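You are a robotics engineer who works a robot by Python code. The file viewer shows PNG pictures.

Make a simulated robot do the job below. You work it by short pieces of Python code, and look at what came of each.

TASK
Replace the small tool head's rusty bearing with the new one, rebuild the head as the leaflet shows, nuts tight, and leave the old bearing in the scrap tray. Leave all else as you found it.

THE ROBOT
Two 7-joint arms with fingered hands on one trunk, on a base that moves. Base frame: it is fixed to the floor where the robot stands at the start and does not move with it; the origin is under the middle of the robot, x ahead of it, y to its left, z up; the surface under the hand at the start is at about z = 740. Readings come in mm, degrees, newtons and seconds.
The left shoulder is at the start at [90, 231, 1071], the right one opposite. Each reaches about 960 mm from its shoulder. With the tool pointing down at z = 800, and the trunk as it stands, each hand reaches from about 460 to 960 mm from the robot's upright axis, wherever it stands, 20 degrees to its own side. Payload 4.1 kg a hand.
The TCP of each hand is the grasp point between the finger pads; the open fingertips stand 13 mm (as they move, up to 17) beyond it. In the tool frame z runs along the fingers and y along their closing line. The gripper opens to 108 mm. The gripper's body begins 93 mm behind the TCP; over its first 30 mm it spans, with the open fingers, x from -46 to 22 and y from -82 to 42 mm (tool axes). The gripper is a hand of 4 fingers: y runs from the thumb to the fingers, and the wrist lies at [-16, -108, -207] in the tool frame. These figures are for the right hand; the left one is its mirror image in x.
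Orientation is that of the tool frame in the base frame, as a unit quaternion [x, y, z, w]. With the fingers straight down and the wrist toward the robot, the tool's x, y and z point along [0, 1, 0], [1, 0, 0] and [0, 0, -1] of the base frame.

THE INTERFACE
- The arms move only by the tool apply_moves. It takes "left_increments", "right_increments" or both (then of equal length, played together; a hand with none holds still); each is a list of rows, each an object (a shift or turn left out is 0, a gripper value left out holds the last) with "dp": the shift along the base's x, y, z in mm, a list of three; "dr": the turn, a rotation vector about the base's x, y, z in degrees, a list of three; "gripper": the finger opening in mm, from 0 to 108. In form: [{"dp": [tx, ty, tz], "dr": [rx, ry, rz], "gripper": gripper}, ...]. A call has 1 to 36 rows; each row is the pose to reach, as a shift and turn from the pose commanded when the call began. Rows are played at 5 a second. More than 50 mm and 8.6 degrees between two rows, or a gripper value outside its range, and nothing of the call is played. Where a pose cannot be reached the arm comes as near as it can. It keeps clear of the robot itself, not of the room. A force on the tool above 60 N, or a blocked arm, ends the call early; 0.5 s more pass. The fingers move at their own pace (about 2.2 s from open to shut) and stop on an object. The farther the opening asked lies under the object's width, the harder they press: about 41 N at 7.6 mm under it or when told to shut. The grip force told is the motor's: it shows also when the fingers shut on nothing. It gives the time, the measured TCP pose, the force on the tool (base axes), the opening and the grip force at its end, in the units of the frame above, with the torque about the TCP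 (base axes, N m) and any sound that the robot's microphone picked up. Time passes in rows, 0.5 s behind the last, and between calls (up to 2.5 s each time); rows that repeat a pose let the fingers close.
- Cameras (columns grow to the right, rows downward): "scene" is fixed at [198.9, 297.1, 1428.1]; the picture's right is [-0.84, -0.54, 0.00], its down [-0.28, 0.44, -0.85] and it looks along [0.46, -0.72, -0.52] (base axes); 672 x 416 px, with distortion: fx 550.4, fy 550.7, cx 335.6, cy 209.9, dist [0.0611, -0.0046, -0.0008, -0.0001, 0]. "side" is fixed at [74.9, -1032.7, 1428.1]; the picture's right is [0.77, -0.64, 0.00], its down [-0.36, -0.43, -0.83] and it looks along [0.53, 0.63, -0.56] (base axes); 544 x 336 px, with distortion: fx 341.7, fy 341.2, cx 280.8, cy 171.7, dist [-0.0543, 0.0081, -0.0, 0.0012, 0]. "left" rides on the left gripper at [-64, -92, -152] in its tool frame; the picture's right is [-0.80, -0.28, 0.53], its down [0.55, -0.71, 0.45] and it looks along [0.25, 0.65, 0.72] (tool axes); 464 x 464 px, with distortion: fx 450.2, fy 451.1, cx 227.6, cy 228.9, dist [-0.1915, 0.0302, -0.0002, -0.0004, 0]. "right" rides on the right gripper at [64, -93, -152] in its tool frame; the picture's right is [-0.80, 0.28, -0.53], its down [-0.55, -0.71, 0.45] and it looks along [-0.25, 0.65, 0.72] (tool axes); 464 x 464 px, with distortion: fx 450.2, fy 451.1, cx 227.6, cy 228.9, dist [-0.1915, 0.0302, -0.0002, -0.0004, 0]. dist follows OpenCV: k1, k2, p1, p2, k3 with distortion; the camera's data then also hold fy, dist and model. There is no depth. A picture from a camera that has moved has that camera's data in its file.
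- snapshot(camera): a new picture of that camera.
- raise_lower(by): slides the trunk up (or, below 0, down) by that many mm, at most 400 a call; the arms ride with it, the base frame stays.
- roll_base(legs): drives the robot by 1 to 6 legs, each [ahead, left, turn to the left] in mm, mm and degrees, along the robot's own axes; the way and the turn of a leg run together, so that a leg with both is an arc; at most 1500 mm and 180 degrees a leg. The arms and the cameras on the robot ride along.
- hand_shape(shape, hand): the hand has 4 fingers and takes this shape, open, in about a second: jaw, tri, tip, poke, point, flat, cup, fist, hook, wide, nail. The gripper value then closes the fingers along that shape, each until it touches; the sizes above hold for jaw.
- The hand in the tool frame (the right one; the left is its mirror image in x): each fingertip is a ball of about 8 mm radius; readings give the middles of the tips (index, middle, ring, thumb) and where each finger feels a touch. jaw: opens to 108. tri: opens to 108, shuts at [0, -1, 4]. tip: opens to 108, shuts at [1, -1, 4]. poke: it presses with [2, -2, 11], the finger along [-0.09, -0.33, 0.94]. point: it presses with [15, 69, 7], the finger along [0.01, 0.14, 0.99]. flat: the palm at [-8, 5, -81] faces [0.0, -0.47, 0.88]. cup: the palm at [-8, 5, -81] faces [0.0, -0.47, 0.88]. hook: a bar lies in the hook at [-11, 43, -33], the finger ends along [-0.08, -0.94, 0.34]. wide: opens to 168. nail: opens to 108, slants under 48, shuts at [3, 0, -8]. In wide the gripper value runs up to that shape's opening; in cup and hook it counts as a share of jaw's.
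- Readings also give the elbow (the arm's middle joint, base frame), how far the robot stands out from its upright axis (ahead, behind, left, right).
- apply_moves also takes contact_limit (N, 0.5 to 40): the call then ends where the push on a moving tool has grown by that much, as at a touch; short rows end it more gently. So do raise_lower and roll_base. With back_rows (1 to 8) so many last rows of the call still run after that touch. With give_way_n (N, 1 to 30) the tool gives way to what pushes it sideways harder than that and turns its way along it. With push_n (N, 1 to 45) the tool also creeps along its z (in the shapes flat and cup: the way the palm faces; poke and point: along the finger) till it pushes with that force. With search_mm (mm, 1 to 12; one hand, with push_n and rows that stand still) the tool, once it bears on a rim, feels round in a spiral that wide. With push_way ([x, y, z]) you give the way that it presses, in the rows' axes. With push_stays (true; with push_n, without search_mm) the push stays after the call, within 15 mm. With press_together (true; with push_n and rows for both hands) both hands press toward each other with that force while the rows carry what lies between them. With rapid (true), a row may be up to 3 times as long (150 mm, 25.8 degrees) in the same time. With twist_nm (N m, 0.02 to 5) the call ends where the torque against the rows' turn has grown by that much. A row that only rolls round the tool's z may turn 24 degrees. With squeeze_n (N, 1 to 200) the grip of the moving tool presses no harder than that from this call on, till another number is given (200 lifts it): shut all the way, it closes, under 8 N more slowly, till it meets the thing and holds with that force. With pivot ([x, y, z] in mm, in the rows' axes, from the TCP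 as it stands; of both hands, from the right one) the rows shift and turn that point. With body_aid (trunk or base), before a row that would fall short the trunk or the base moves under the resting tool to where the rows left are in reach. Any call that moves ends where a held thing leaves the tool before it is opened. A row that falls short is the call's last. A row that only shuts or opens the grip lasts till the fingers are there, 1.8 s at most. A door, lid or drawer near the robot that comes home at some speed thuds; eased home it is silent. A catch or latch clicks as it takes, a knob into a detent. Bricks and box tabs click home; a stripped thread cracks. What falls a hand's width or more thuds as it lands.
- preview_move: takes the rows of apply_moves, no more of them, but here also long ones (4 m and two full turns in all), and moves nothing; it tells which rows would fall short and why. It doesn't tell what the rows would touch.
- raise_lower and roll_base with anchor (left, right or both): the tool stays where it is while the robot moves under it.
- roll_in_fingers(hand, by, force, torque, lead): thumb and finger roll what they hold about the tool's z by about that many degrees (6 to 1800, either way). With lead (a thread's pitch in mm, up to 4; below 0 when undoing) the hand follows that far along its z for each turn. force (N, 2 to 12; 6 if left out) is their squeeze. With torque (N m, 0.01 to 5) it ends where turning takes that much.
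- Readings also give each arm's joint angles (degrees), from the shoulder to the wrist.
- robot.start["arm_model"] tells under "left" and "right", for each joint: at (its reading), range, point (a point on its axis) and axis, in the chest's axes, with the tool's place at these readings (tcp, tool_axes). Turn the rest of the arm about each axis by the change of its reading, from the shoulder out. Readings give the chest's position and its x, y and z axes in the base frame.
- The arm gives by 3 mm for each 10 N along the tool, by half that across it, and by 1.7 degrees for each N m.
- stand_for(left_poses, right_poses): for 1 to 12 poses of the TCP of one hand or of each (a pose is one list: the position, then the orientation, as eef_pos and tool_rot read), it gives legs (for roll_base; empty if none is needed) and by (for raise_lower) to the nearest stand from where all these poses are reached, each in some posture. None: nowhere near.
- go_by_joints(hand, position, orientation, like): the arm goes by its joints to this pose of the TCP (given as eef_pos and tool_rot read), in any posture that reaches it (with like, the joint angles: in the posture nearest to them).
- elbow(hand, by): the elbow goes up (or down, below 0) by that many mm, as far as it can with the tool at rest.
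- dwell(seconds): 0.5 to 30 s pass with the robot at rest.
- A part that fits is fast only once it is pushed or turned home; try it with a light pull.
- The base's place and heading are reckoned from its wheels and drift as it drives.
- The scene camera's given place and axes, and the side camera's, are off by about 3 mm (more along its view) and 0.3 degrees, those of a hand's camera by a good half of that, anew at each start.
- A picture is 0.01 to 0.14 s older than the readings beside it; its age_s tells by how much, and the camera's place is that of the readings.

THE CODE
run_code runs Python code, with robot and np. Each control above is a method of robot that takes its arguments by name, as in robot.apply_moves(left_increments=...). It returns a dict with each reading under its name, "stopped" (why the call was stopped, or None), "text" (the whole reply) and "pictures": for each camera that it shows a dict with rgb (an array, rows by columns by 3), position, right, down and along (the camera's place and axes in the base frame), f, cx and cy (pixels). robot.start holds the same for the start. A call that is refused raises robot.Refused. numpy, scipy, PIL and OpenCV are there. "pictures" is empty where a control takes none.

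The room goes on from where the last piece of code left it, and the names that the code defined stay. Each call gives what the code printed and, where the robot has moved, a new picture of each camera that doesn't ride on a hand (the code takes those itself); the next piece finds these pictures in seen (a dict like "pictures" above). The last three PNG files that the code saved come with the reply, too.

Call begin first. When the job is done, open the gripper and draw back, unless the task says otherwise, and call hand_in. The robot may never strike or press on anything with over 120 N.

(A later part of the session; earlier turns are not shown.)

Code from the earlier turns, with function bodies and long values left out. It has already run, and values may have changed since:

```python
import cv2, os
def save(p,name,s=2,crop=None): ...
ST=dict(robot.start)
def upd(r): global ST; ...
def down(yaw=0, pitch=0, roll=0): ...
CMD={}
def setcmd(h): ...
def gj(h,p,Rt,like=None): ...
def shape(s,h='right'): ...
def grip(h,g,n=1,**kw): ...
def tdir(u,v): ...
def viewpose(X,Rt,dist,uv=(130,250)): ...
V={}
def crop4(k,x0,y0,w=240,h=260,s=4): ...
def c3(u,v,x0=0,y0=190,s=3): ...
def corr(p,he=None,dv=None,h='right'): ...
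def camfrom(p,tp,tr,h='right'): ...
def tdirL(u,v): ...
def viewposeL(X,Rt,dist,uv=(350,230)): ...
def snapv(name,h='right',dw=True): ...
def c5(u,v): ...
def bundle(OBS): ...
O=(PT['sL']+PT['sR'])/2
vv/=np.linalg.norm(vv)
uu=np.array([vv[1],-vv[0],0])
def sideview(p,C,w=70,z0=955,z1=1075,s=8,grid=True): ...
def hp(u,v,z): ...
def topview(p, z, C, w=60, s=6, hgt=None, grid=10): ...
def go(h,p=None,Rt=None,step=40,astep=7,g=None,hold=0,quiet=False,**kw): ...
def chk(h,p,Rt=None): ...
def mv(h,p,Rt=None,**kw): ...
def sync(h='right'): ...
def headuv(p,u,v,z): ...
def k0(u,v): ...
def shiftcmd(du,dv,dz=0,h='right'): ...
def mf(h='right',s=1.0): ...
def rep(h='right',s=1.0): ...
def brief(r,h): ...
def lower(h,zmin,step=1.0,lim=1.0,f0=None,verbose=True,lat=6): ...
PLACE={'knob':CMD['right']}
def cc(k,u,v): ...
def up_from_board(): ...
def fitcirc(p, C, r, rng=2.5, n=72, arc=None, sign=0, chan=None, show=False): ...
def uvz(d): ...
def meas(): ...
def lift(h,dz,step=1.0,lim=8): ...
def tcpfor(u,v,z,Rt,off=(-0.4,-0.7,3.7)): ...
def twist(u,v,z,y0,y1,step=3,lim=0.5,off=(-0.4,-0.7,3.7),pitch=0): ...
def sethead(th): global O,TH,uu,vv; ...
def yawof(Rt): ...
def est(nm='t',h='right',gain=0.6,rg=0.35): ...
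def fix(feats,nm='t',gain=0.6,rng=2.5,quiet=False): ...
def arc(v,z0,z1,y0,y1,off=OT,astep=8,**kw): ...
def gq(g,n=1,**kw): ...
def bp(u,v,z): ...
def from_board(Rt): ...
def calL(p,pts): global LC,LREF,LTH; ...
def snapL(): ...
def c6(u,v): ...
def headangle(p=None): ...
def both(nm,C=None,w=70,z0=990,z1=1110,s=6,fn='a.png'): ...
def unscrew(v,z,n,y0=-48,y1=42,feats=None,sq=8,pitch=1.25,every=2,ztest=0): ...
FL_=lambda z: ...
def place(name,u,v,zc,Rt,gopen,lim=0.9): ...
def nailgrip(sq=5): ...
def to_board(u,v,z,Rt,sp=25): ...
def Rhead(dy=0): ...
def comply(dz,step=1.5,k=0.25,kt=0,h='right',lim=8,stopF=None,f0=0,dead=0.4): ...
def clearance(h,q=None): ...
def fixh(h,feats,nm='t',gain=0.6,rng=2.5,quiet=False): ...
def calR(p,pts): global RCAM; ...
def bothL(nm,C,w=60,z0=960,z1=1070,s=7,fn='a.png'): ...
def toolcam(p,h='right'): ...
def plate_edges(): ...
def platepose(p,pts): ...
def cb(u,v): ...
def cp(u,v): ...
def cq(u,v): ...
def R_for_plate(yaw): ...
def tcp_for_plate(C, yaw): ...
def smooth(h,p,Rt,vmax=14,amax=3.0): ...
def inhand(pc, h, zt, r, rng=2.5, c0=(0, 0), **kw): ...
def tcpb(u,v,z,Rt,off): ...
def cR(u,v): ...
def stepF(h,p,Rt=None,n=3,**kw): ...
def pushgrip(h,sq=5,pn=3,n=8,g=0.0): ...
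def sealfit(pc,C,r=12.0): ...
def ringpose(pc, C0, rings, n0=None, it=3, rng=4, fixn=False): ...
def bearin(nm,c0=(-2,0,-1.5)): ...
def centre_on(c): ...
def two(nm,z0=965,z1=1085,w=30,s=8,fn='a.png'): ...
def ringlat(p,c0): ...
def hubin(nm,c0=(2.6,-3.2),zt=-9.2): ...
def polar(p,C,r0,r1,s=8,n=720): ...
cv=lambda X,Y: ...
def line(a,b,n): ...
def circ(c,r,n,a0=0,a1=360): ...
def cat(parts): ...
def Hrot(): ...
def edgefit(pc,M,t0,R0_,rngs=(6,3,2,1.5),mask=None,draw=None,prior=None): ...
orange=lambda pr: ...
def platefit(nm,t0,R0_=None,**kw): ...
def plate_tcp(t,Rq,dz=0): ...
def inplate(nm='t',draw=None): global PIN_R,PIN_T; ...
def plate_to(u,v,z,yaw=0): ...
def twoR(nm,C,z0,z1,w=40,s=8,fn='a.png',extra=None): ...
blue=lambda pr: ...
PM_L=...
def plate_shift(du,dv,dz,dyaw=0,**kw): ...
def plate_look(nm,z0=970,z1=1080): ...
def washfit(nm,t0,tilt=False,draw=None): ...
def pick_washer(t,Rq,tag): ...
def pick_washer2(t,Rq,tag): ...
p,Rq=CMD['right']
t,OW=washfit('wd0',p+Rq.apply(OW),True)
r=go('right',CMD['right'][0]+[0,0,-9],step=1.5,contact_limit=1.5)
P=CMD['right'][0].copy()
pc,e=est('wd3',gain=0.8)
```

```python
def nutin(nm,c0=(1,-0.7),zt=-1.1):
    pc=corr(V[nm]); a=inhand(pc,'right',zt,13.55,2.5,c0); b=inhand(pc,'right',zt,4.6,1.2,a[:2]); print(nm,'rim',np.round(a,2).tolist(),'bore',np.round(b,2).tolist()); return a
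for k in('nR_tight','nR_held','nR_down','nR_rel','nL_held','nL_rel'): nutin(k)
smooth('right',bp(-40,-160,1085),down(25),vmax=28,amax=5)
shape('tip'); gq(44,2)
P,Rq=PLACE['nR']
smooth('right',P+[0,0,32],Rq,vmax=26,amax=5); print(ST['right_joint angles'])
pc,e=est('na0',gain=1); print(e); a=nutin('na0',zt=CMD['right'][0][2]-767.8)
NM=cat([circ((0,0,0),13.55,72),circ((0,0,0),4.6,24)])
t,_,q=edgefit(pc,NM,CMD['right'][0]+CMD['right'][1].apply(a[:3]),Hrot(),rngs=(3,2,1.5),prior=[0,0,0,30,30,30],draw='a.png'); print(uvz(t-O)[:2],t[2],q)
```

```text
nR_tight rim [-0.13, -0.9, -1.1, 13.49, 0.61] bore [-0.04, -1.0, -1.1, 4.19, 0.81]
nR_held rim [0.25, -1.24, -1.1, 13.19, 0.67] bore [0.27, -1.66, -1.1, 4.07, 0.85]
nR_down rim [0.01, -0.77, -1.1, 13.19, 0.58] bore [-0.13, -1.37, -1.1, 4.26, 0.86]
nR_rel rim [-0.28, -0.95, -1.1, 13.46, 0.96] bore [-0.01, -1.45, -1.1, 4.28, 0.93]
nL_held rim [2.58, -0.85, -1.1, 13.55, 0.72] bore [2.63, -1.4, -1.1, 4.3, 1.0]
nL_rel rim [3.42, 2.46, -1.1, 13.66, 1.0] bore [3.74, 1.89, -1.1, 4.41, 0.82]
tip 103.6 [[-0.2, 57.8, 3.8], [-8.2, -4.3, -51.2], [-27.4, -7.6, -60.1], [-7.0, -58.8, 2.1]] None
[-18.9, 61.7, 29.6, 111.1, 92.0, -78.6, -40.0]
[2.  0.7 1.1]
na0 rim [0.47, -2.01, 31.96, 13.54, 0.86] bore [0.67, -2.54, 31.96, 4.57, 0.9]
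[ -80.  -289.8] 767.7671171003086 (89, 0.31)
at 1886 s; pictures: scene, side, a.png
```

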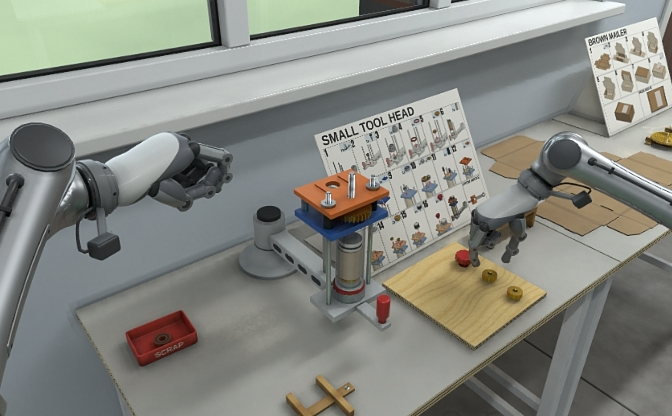

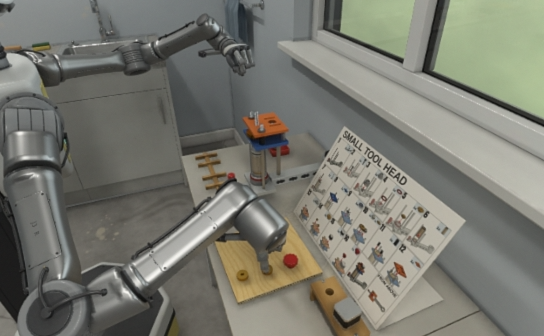

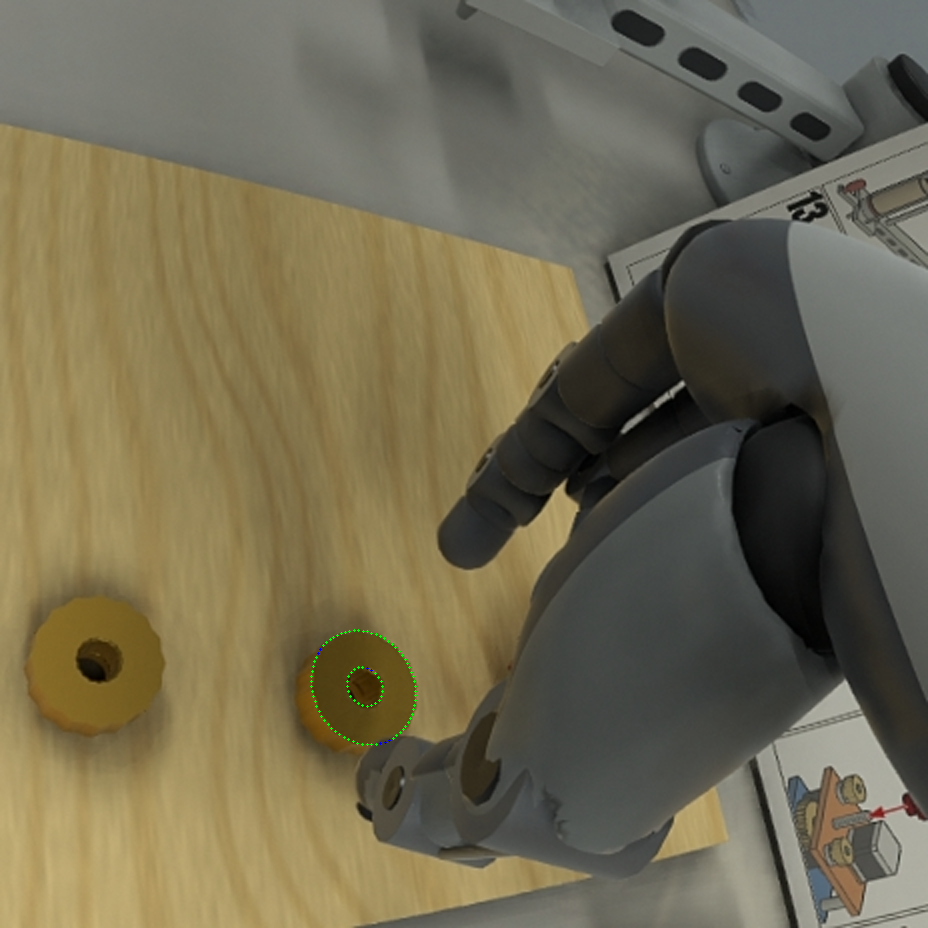

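```python
def nutfit(nm,t0,tilt=False,draw=None,zfree=False):
    pc=corr(V[nm]); t,Rq,q=edgefit(pc,NM,np.array(t0,float),Hrot(),rngs=(4,3,2,1.5),prior=[0,0,0.3 if (tilt or zfree) else 30,0.02 if tilt else 30,0.02 if tilt else 30,30],draw=draw)
    tt=pc['tr'].inv().apply(t-pc['tp']); print(nm,'uvz',np.round([(t-O)@uu,(t-O)@vv,t[2]],2).tolist(),'tool',np.round(tt,2).tolist(),'tilt uv',np.round(uvz(np.degrees(Rq.apply([0,0,1])))[:2],1).tolist(),q); return t,tt
def pick_nut(t,Rq,tag):
    ONt=np.array([0.5,-0.8,-1.3]); t=np.array([t[0],t[1],767.8])
    go('right',t-Rq.apply(ONt)+[0,0,10],Rq,step=7,hold=1,quiet=True)
    pc,e=est(tag+'1',gain=0.5); t,tt=nutfit(tag+'1',t)
    go('right',t-Rq.apply(ONt),Rq,step=3.5,hold=1,quiet=True,contact_limit=2)
    pc,e=est(tag+'2',gain=0.3); t,tt=nutfit(tag+'2',t); print(e)
    d=Rq.apply(tt-ONt)
    if np.linalg.norm(d)>0.5: go('right',CMD['right'][0]+d,quiet=True,hold=1); snapv(tag+'2'); t,tt=nutfit(tag+'2',t)
    grip('right',0,3,squeeze_n=8); rep(); snapv(tag+'4'); nutfit(tag+'4',t,True)
    lift('right',6,2); rep(); 
    snapv(tag+'5'); p,Rq=CMD['right']; t,tt=nutfit(tag+'5',p+Rq.apply(ONt),True)
    save(np.hstack([V[tag+k]['rgb'][260:400,120:260] for k in '245']),'a.png',3.6); return tt
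ONt=pick_nut(t,Rq,'na')
```

```text
na1 uvz [-80.15, -290.21, 767.8] tool [0.56, -0.08, 8.35] tilt uv [-0.0, 0.0] (87, 0.42)
na2 uvz [-79.59, -290.43, 767.8] tool [-0.25, -0.48, -1.42] tilt uv [-0.0, -0.0] (87, 0.38)
[-0.9 -0.2 -0.4]
na2 uvz [-79.76, -290.74, 767.8] tool [0.5, -1.16, -1.3] tilt uv [-0.0, -0.0] (91, 0.37)
grip->0: w=22.6 gf=8.1 F=[0.0, -0.3, -0.4] tips=[[-0.1, 16.2, 4.5], [-8.8, -3.7, -61.4], [-27.1, -6.4, -68.9], [-0.5, -22.3, 3.5]] {'right_touch': [[0.3, 12.3, 3.6], None, None, [0.0, -15.4, 3.1]]}
meanF uvz [0.13, -0.08, 0.17] w 22.7 gf 7.4 touch [[-0.3, 12.0, 3.1], None, None, [0.5, -14.7, 2.3]]
na4 uvz [-80.55, -291.44, 769.08] tool [0.84, -2.15, -2.58] tilt uv [0.2, -0.2] (74, 0.41)
768.5:(0.0,0.1,-0.5) 770.5:(0.2,-0.0,-0.6) 772.5:(0.2,0.5,-0.9)
meanF uvz [0.09, 0.29, -0.31] w 23.5 gf 8.0 touch [[-0.4, 11.6, 3.5], None, None, [0.0, -14.9, 3.5]]
na5 uvz [-82.01, -292.11, 777.32] tool [1.77, -3.46, -4.81] tilt uv [1.5, 0.8] (74, 0.32)
at 1899 s; pictures: scene, side, a.png
```

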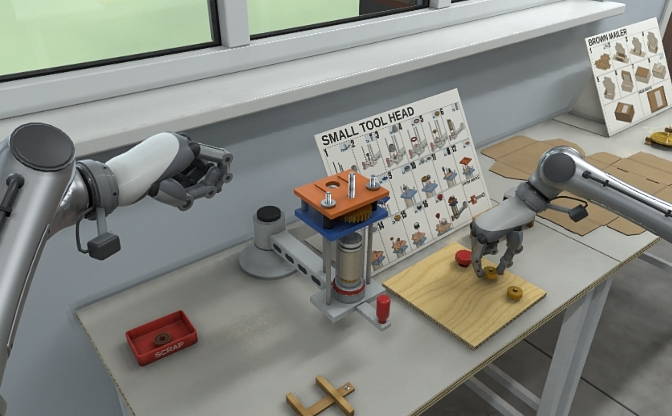

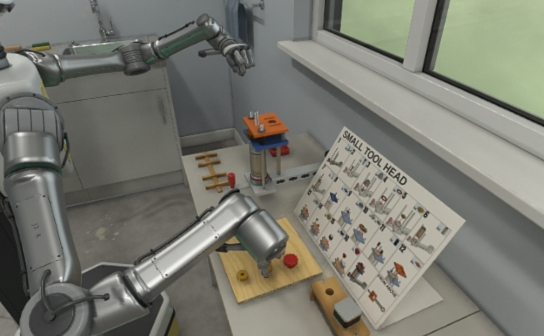

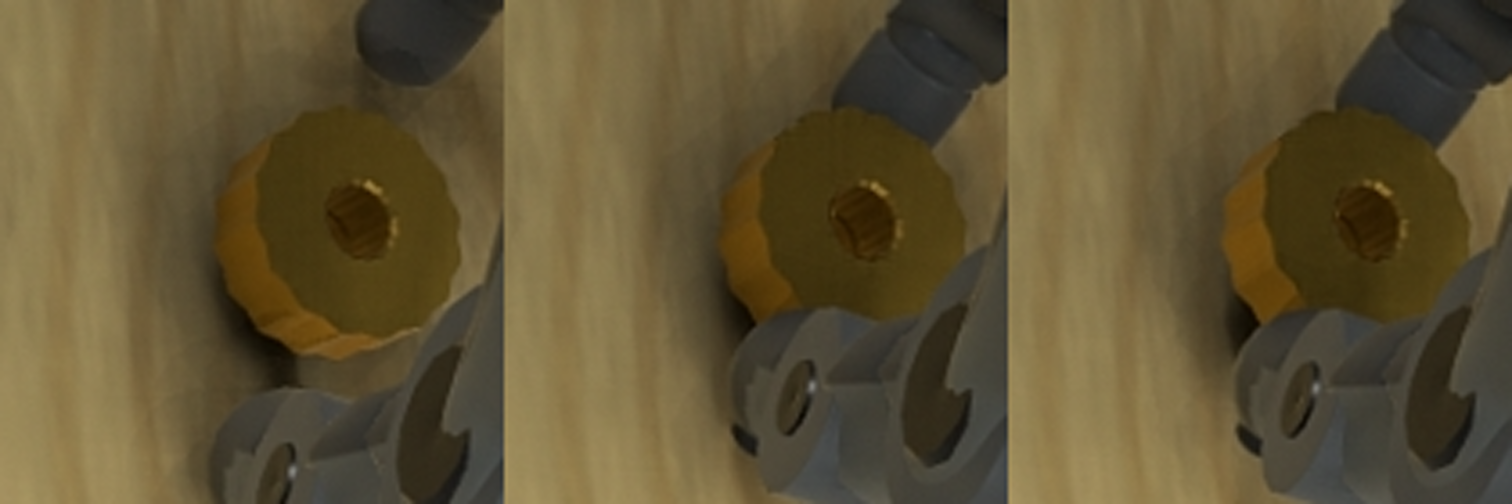

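```python
a=nutin('na5',(0.3,-1.3),-1.3); ONt=np.array([a[0],a[1],-1.3]); Rq=down(42)
smooth('right',CMD['right'][0]+[0,0,70],Rq,vmax=14)
smooth('right',bp(-30,-150,1075),Rq,vmax=20)
smooth('right',tcpfor(0,-44,1075,Rq,ONt),Rq,vmax=14)
smooth('right',tcpfor(0,-44,1054,Rq,ONt),Rq,vmax=8); print(ST['right_joint angles'],ST['right_gripper_width'])
pc,e=est('nb0r',gain=0.8); V['Lnb0r']=snapL(); nutin('nb0r',ONt[:2],-1.3); print(e)
twoR('nb0r',hp(0,-44,0),995,1070,w=30,s=11)
```

```text
na5 rim [0.36, -1.15, -1.3, 13.66, 0.75] bore [0.47, -1.68, -1.3, 4.34, 0.81]
[39.1, 84.5, -9.9, 118.1, 101.3, -76.9, 2.3] 23.3
nb0r rim [0.54, -1.49, -1.3, 13.68, 0.71] bore [0.77, -1.76, -1.3, 4.24, 0.86]
[-0.6 -1.4 -0.9]
right uv [-0.99, -0.15] right uv [0.45, -0.9]
at 1912 s; pictures: scene, side, a.png
```

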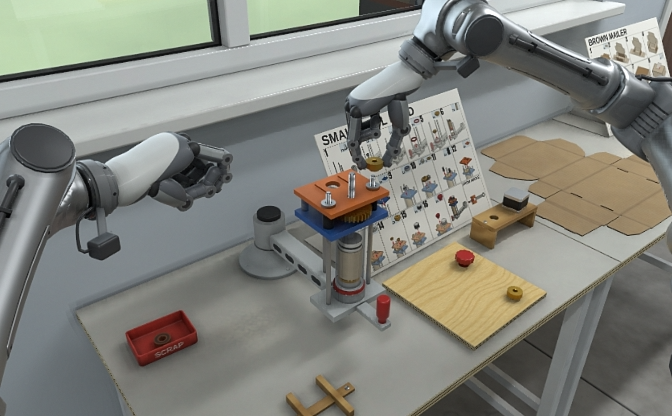

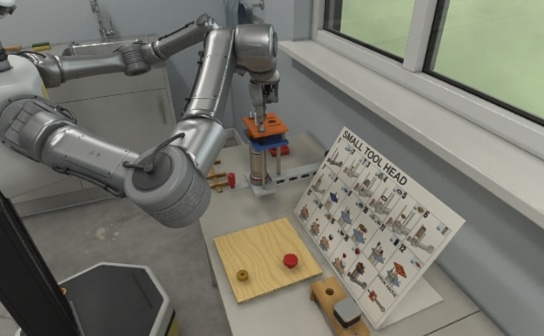

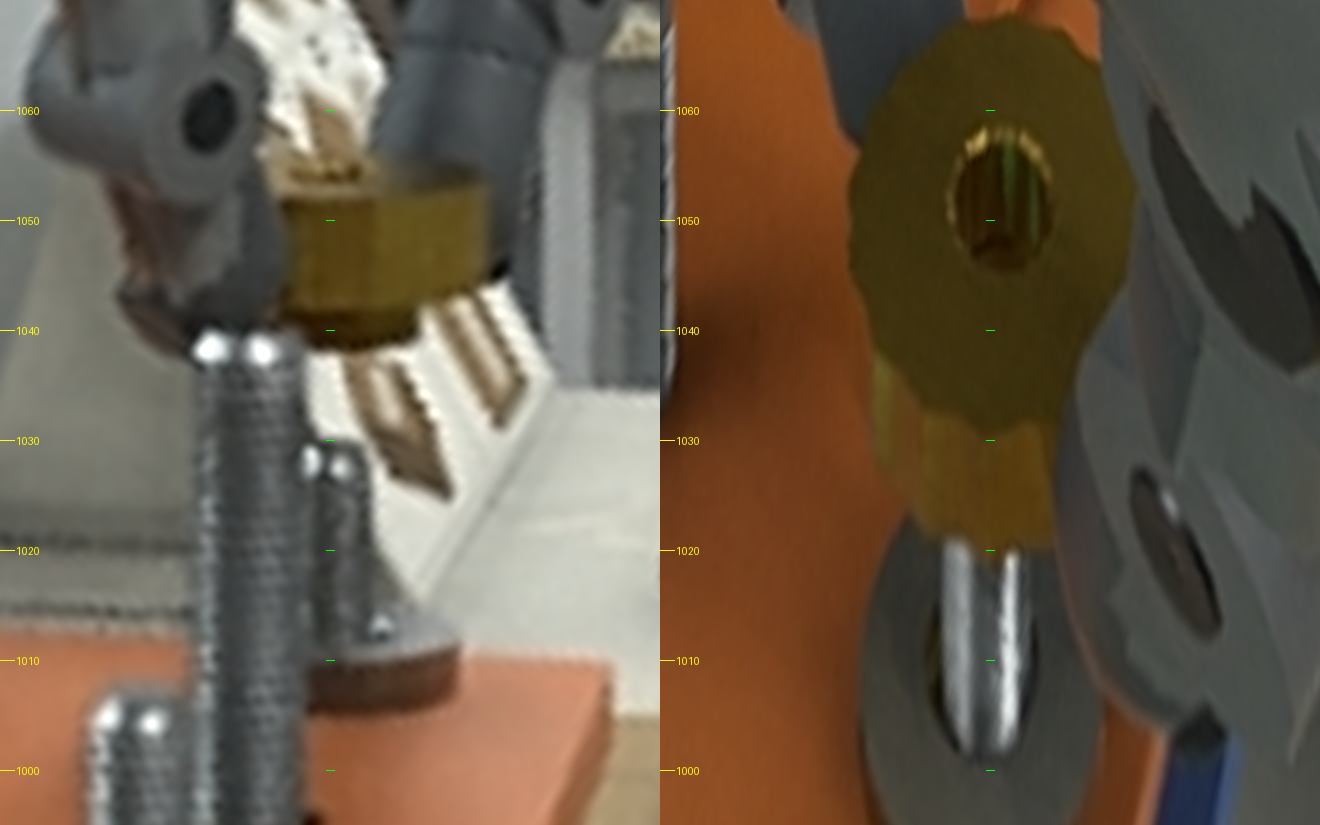

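```python
go('right',CMD['right'][0]+uu*0.8+vv*1.3+[0,0,-6.5],step=3.5,quiet=True,hold=1)
snapv('nb1r'); V['Lnb1r']=snapL(); nutin('nb1r',ONt[:2],-1.3)
twoR('nb1r',hp(0,-44,0),995,1070,w=30,s=11)
```

```text
nb1r rim [0.61, -1.39, -1.3, 13.61, 0.72] bore [0.77, -1.8, -1.3, 4.24, 0.9]
right uv [-0.99, -0.15] right uv [0.44, -0.9]
at 1913 s; pictures: scene, side, a.png
```

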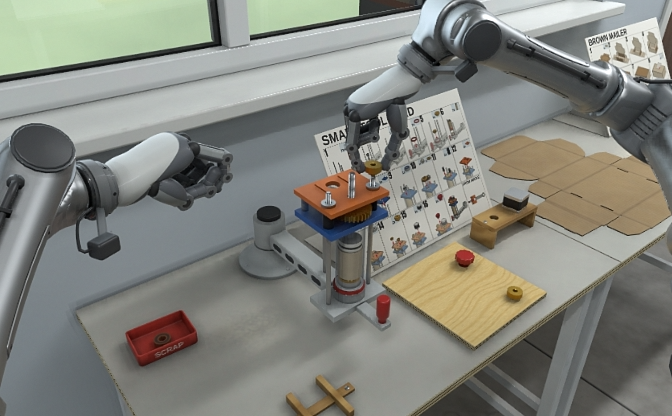

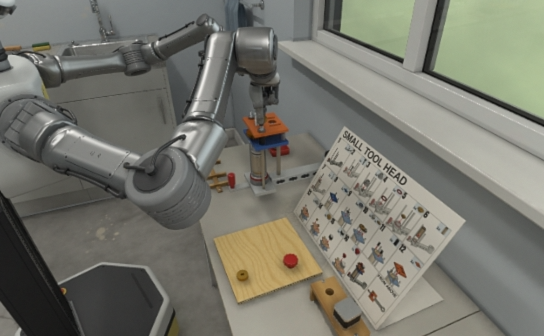

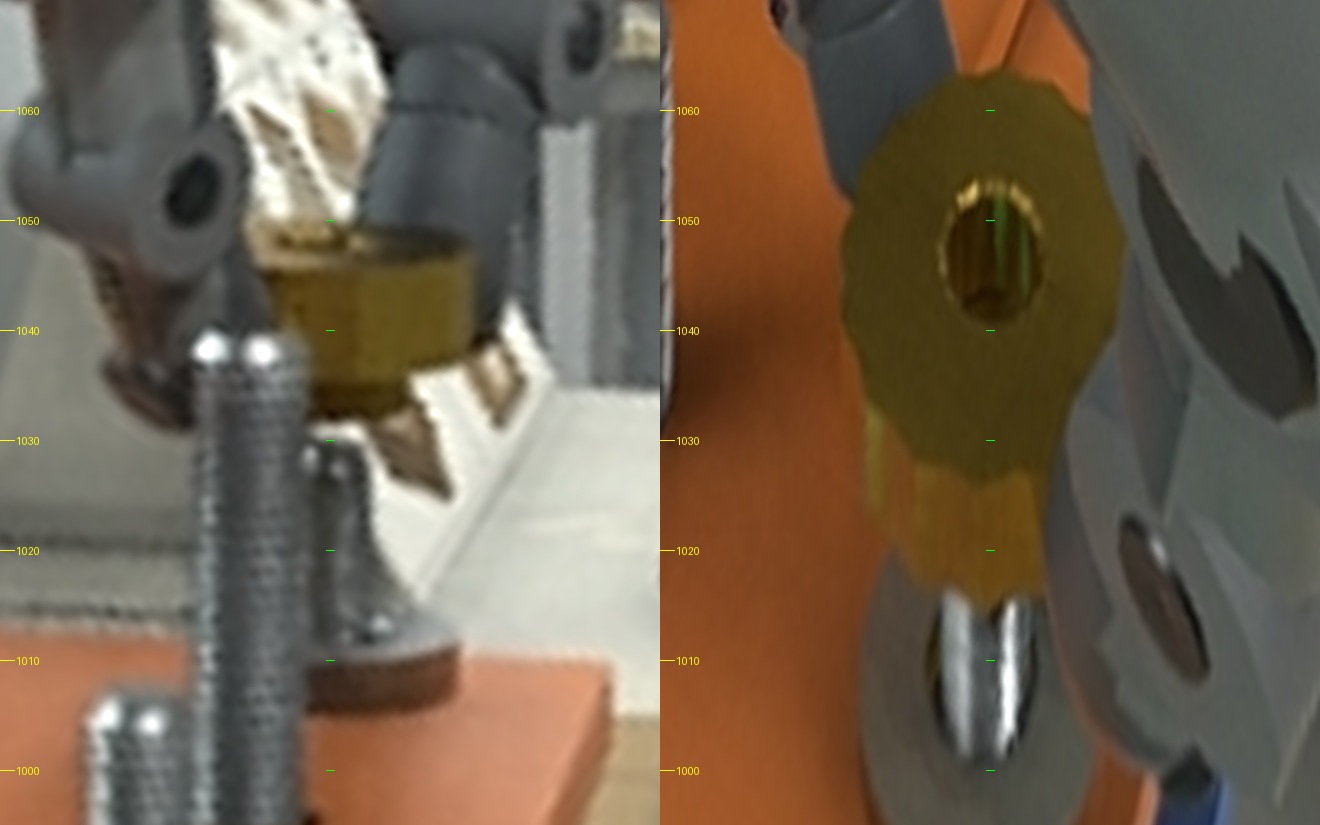

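```python
f=comply(-19,1.2,stopF=1.5,f0=-0.5,lim=5,dead=0.6)
print(CMD['right'][0],uvz(CMD['right'][0]+CMD['right'][1].apply(ONt)-O))
snapv('nb2r'); V['Lnb2r']=snapL(); nutin('nb2r',ONt[:2],-1.3)
twoR('nb2r',hp(0,-44,0),995,1070,w=30,s=11)
```

```text
1044.3:[0.2, -0.1, -0.9] 1043.1:[-0.0, 0.1, -0.2] 1041.9:[-0.1, -0.1, -0.4] 1040.7:[-0.3, -0.1, -0.4] 1039.5:[-0.2, -0.3, -0.3] 1038.3:[-0.3, -0.2, -0.5] 1037.1:[0.2, 0.2, -0.5] 1035.9:[-0.1, 0.1, -0.2] 1034.7:[-0.9, -0.1, 0.1] 1033.5:[-0.0, -0.4, -0.6] 1032.3:[-0.3, 0.3, -0.8] 1031.1:[-0.2, 0.2, -0.4] 1029.9:[-0.1, 1.2, -1.7] 1028.7:[-1.6, 0.2, 1.6] CONTACT
[ 558.1 -376.6 1028.7] [  0.5 -43.6   0.3]
nb2r rim [1.19, -0.6, -1.3, 13.15, 0.69] bore [0.89, -1.64, -1.3, 4.28, 0.99]
right uv [-0.99, -0.15] right uv [0.44, -0.9]
at 1931 s; pictures: scene, side, a.png
```

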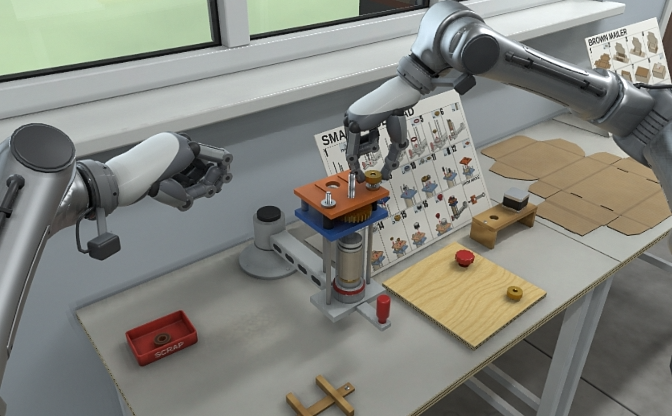

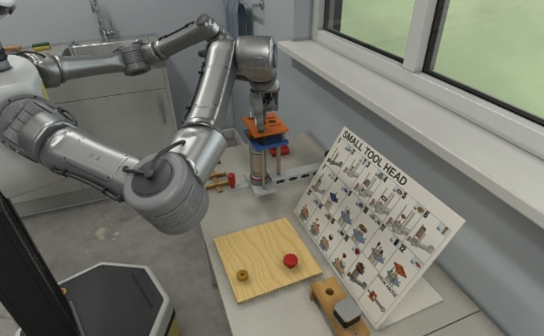

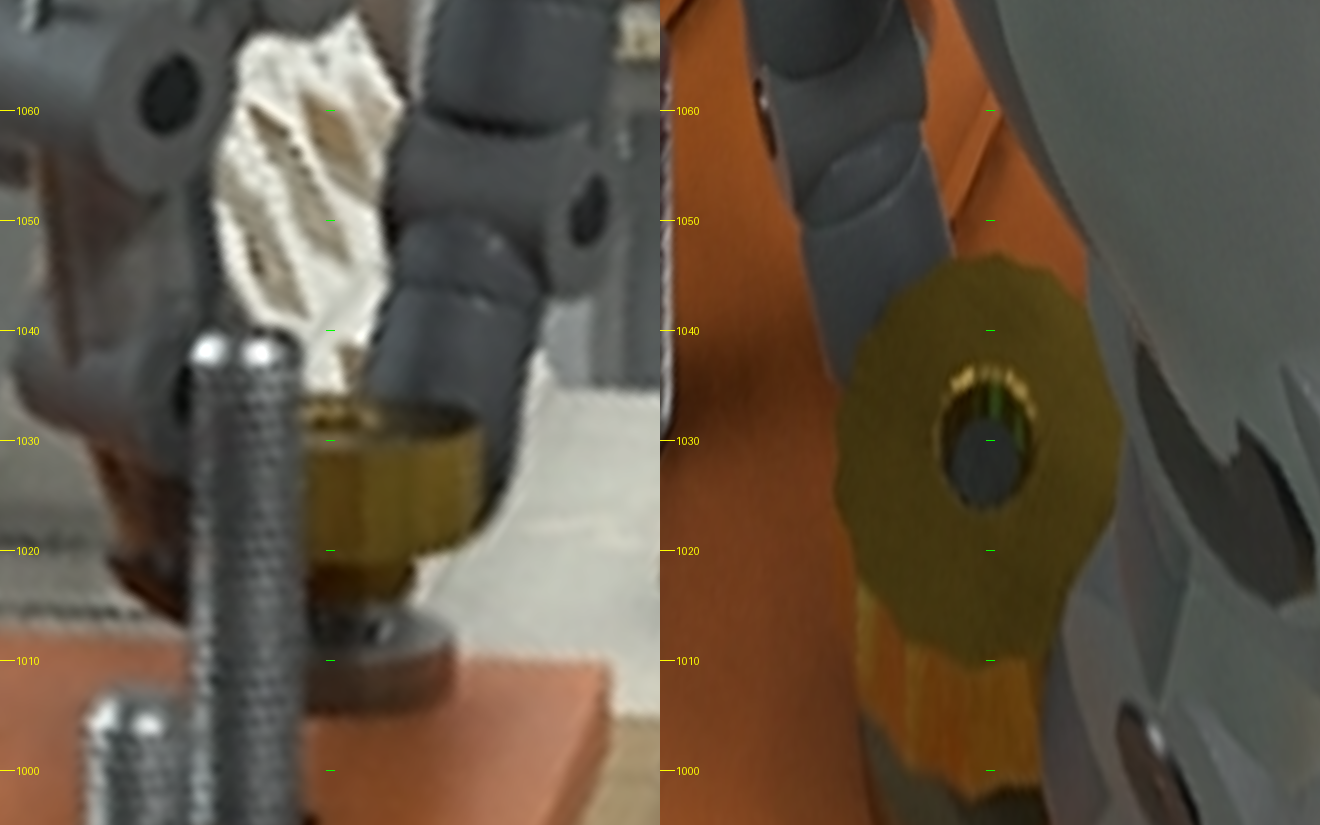

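```python
OS=np.array([0.6,-1.4,-1.3])   # nut top centre in tool
def arc2(c0,dz,y0,y1,astep=8.3,**kw):
    n=int(np.ceil(abs(y1-y0)/astep)); p0,Rq=CMD['right']; rows=[]
    for k in range(1,n+1):
        Rt=down(y0+(y1-y0)*k/n); p=c0+[0,0,dz*k/n]-Rt.apply(OS)
        rows.append({'dp':(p-p0).tolist(),'dr':(Rt*Rq.inv()).as_rotvec(degrees=True).tolist()})
    r=upd(robot.apply_moves(right_increments=rows,**kw))
    if r['stopped'] or 'out of reach' in r['text']:
        brief(r,'right'); setcmd('right'); return False
    ex=[l for l in r['text'].split('\n') if not l.startswith(('time_s','left_','right_','trunk travel','robot x','stands out','chest ','right joints allow','left joints allow'))]
    if ex: print(ex)
    CMD['right']=(p,Rt); return True
def ctr(): return CMD['right'][0]+CMD['right'][1].apply(OS)
print(stepF('right',CMD['right'][0]+uu*(-0.4),n=1))
c=ctr(); 
for y0,y1 in ((42,12),(12,-18),(-18,-48)):
    ok=arc2(ctr(),-1.25*30/360,y0,y1); f=uvz(mf('right',0.5)); print(y1,np.round(f,1).tolist(),ST['right_wrist_torque'],ST['right_gripper_width'],ST['right_joint angles'])
    if not ok: break
    if np.hypot(f[0],f[1])>1: go('right',CMD['right'][0]+0.25*(uu*f[0]+vv*f[1]),quiet=True)
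P0=CMD['right'][0].copy()
for dz in (1.5,2.5,3.5):
    f=stepF('right',P0+[0,0,dz],n=1); print(dz,np.round(f,1).tolist())
    if f[2]<-2.2: break
go('right',P0+[0,0,0.5],quiet=True); rep()
both('nb3r',hp(0,-44,0),w=40,z0=990,z1=1060,s=9)
```

```text
[-0.7 -0.9  1. ]
12 [0.1, -0.0, 1.3] [0.03, -0.02, 0.04] 23.7 [36.8, 87.2, -15.5, 129.0, 79.4, -75.7, 40.3]
-18 [1.0, -1.7, 0.8] [0.01, -0.01, 0.04] 24.1 [45.7, 83.0, -24.9, 134.0, 65.7, -94.7, 74.2]
-48 [-1.7, -1.9, 0.8] [-0.02, 0.0, 0.06] 25.5 [61.1, 80.0, -43.3, 133.4, 65.6, -111.6, 106.3]
1.5 [-0.1, 0.7, -1.7]
2.5 [-1.6, 0.3, -3.4]
meanF uvz [0.29, -0.84, 0.49] w 24.9 gf 8.1 touch [[0.2, 12.4, 3.4], None, None, [0.3, -15.1, 2.6]]
at 1944 s; pictures: scene, side, a.png
```

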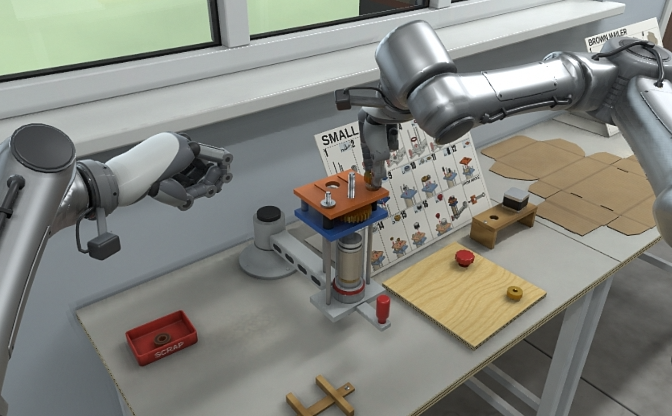

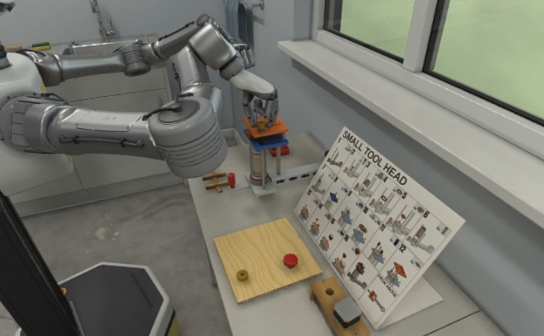

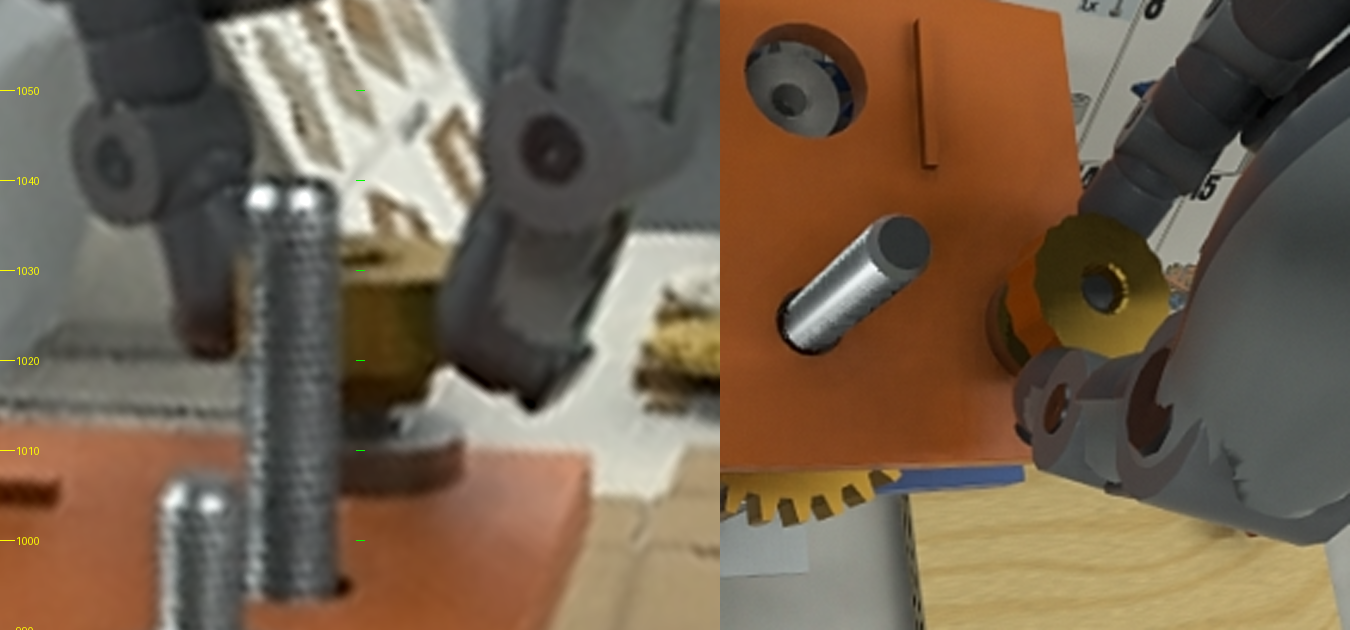

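```python
def recentre(c,y,tag='t'):
    pc,e=est(tag,gain=0.0,rg=0.25); pc=corr(V[tag])
    t,Rq,q=edgefit(pc,NM,c.copy(),Hrot(),rngs=(4,3,2,1.5),prior=[0,0,30,30,30,30]); d=t-c; d[2]=0
    if q[0]<55 or np.linalg.norm(d)>3: print('poor fit',q,d); d*=0
    shiftcmd(-(d@uu),-(d@vv)); go('right',c-down(y).apply(OS),down(y),quiet=True); return np.round([d@uu,d@vv,e[2]],1).tolist()
def screw(c,n,y1,y0,sq=8,lim=0.12):
    for i in range(n):
        gq(40,1)
        if not arc2(c,0,yawof(CMD['right'][1]),y1): return c,'stop'
        d=recentre(c,y1)
        gq(0,1,squeeze_n=sq)
        if ST['right_gripper_force']<0.6*sq: gq(0,2)
        w=ST['right_gripper_width']; f0=uvz(np.array(ST['right_ft_force']))
        dz=-1.25*(y1-y0)/360
        ok=arc2(c,dz,y1,y0,twist_nm=lim); T=ST['right_wrist_torque'][2]
        f=uvz(mf('right',0.5)); print(f"z={c[2]+dz:.2f} fix={d} w={w} T={T},{ST['right_wrist_torque'][2]} F={np.round(f,1).tolist()}")
        if not ok: return c+[0,0,dz*(y1-yawof(CMD['right'][1]))/(y1-y0)],'stop'
        c=c+[0,0,dz]
        if ST['right_wrist_torque'][2]>0.1: return c,'torque'
    return c,'on'
cN=hp(0,-43.8,1030.4)
cN,s=screw(cN,8,42,-48); print(s)
both('nb4r',hp(0,-44,0),w=40,z0=990,z1=1060,s=9)
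```

```text
z=1030.09 fix=[-0.5, 0.5, 0.8] w=25.7 T=0.05,0.04 F=[0.4, -1.5, 0.3]
z=1029.78 fix=[0.5, -0.4, 0.4] w=20.5 T=0.05,0.0 F=[-2.0, -3.3, -0.1]
z=1029.46 fix=[-0.1, 1.1, -0.3] w=17.9 T=0.03,0.09 F=[-1.9, -3.0, -0.0]
z=1029.15 fix=[0.4, -0.0, -0.5] w=22.2 T=0.02,0.03 F=[-0.2, -2.0, -0.3]
z=1028.84 fix=[-0.1, 0.6, -0.2] w=21.7 T=0.04,0.07 F=[0.1, -2.8, -0.1]
z=1028.53 fix=[-0.1, -0.2, 0.7] w=23.2 T=0.05,0.04 F=[0.3, -2.2, 0.0]
z=1028.21 fix=[-0.3, -0.7, 0.8] w=21.7 T=0.05,0.04 F=[-0.9, -2.4, -0.2]
z=1027.90 fix=[0.1, 0.3, 1.3] w=21.9 T=0.05,0.01 F=[-0.9, -2.3, 0.8]
on
at 2026 s; pictures: scene, side, a.png
```

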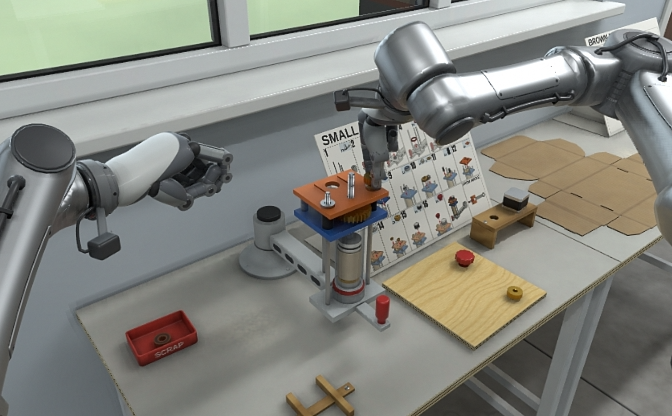

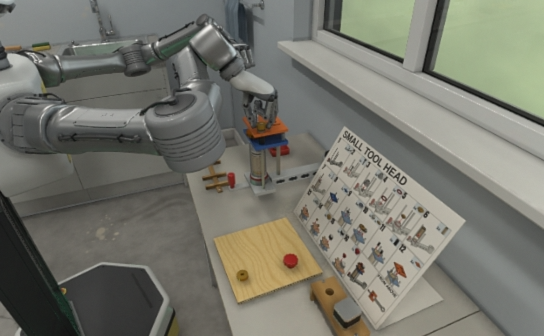

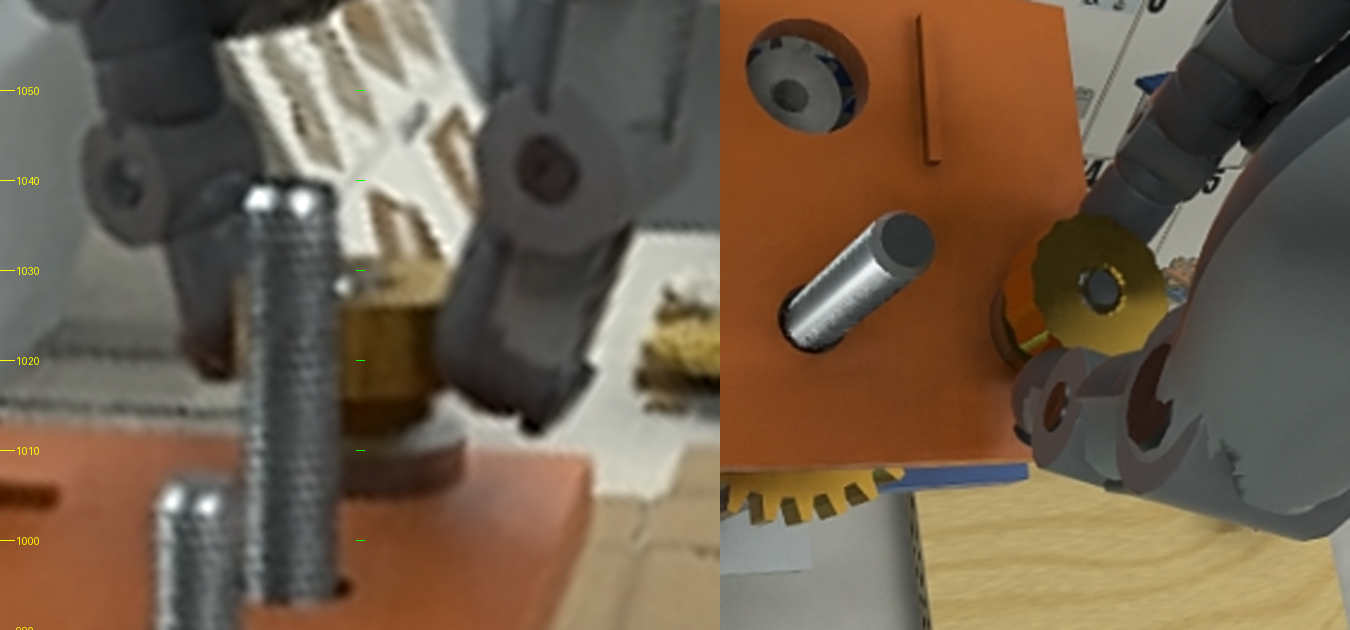

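```python
def arc2(c0,dz,y0,y1,astep=8.3,drift=(0,0),**kw):
    n=int(np.ceil(abs(y1-y0)/astep)); p0,Rq=CMD['right']; rows=[]
    for k in range(1,n+1):
        Rt=down(y0+(y1-y0)*k/n); p=c0+[0,0,dz*k/n]+(uu*drift[0]+vv*drift[1])*k/n-Rt.apply(OS)
        rows.append({'dp':(p-p0).tolist(),'dr':(Rt*Rq.inv()).as_rotvec(degrees=True).tolist()})
    r=upd(robot.apply_moves(right_increments=rows,**kw))
    if r['stopped'] or 'out of reach' in r['text']:
        brief(r,'right'); setcmd('right'); return False
    ex=[l for l in r['text'].split('\n') if not l.startswith(('time_s','left_','right_','trunk travel','robot x','stands out','chest ','right joints allow','left joints allow'))]
    if ex: print(ex)
    CMD['right']=(p,Rt); return True
def screw(c,n,y1,y0,sq=8,lim=0.12,drift=(0,0)):
    drift=np.array(drift,float)
    for i in range(n):
        gq(40,1)
        if not arc2(c,0,yawof(CMD['right'][1]),y1): return c,'stop'
        d=recentre(c,y1)
        gq(0,1,squeeze_n=sq)
        if ST['right_gripper_force']<0.6*sq: gq(0,2)
        w=ST['right_gripper_width']
        dz=-1.25*(y1-y0)/360
        ok=arc2(c,dz,y1,y0,twist_nm=lim,drift=drift); T=ST['right_wrist_torque'][2]
        f=uvz(mf('right',0.5)); T2=ST['right_wrist_torque'][2]; print(f"z={c[2]+dz:.2f} fix={d} w={w} T={T},{T2} F={np.round(f,1).tolist()} drift={np.round(drift,1).tolist()}")
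        if not ok: return c+[0,0,dz*(y1-yawof(CMD['right'][1]))/(y1-y0)],'stop'
        c=c+[0,0,dz]; drift=np.clip(drift+0.15*f[:2],-2,2)
        if (T+T2)/2>0.085: return c,'torque'
    return c,'on'
cN,s=screw(cN,10,42,-48,drift=(-0.3,-1.1)); print(s)
both('nb5r',hp(0,-44,0),w=40,z0=990,z1=1060,s=9)
```

```text
z=1027.59 fix=[-0.2, -0.3, 1.5] w=22.7 T=0.01,0.0 F=[-0.9, -0.7, 0.0] drift=[-0.3, -1.1]
z=1027.28 fix=[0.3, -0.3, 0.6] w=23.5 T=0.0,0.04 F=[-2.3, 0.1, 0.2] drift=[-0.4, -1.2]
z=1026.96 fix=[-0.0, 0.8, 0.5] w=22.9 T=-0.01,0.04 F=[0.4, -1.4, 0.3] drift=[-0.8, -1.2]
z=1026.65 fix=[0.6, -0.6, -0.2] w=22.3 T=0.01,0.06 F=[-1.5, -2.7, 0.2] drift=[-0.7, -1.4]
z=1026.34 fix=[-1.9, -0.1, 0.7] w=23.3 T=-0.01,0.0 F=[2.1, 2.7, 0.5] drift=[-0.9, -1.8]
z=1026.03 fix=[0.8, -1.2, 1.1] w=23.6 T=0.02,0.03 F=[0.9, -0.3, 0.1] drift=[-0.6, -1.4]
z=1025.71 fix=[0.7, 0.2, 1.4] w=24.7 T=0.05,0.05 F=[-1.9, -0.5, -0.0] drift=[-0.5, -1.4]
z=1025.40 fix=[0.2, 0.2, -0.6] w=22.0 T=0.03,0.09 F=[-0.6, -2.5, 0.1] drift=[-0.8, -1.5]
z=1025.09 fix=[-0.4, 2.0, 0.8] w=21.5 T=0.09,0.09 F=[1.3, -0.1, 0.1] drift=[-0.9, -1.9]
torque
at 2120 s; pictures: scene, side, a.png
```

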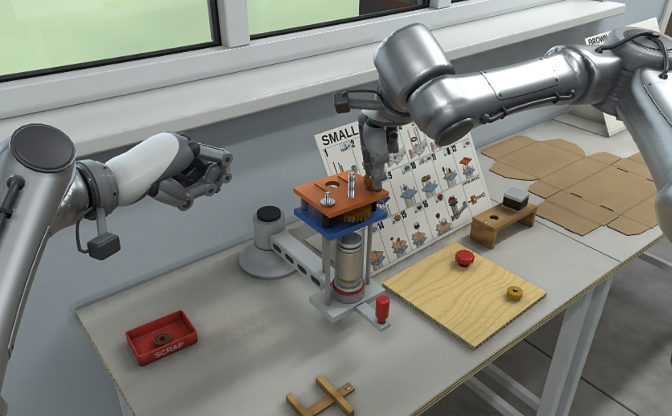

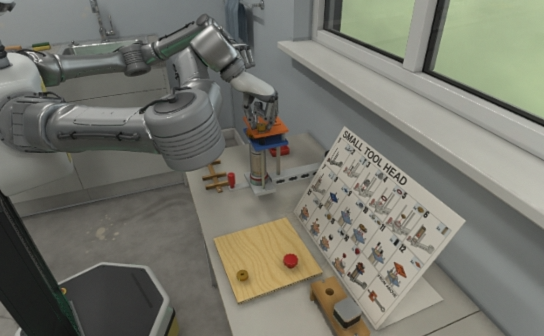

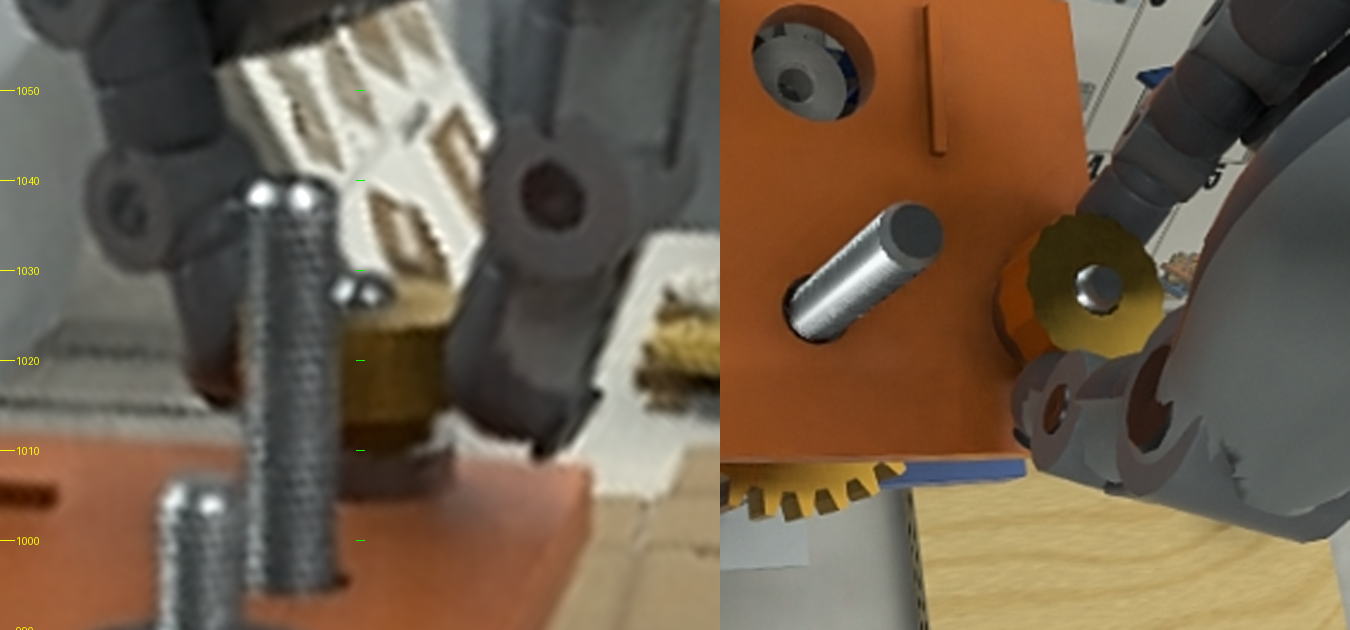

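```python
gq(40,1); arc2(cN,0,-48,5); rep()
P=CMD['right'][0].copy(); P[2]=1075
go('right',P,step=8,contact_limit=2,quiet=True,hold=1)
pc,e=est('nb6r',gain=0.8); V['Lnb6r']=snapL()
for k in ('Lpb4','Lwd3','Lnb6r'):
    t3,Rq3,q=edgefit(V[k],PM_L,hp(0,0,1008),Hrot(),rngs=(5,3,2,1.5),mask=orange); print(k,uvz(t3-O)[:2],round(t3[2],2),np.round((Hrot().inv()*Rq3).as_rotvec(degrees=True),2).tolist(),q)
tP,RPl=platefit('nb6r',hp(0,0,1008))
save(np.hstack([sideview(V[k],hp(15,0,0),62,950,1055,7) for k in('Lwd3','Lnb6r')]),'a.png',1)
save(np.hstack([V[k]['rgb'][164:464,0:300] for k in('wd3','nb6r')]),'b.png',2.6)
```

```text
meanF uvz [-0.04, -0.14, 0.35] w 40.0 gf 0.1 touch None
Lpb4 [-0.2 -1.9] 1007.8 [0.02, -0.57, -0.84] (104, 0.16)
Lwd3 [-0.2 -2.1] 1007.28 [0.05, -0.57, -0.78] (103, 0.1)
Lnb6r [-2.3  2.8] 1010.62 [0.28, 0.39, -3.57] (83, 0.11)
nb6r shaft hole uvz [1.05, 1.31, 1005.6] rot uvz [1.95, -0.33, -1.09] in tool [40.72, 16.02, 68.66] (167, 0.1)
at 2128 s; pictures: scene, side, a.png, b.png
```

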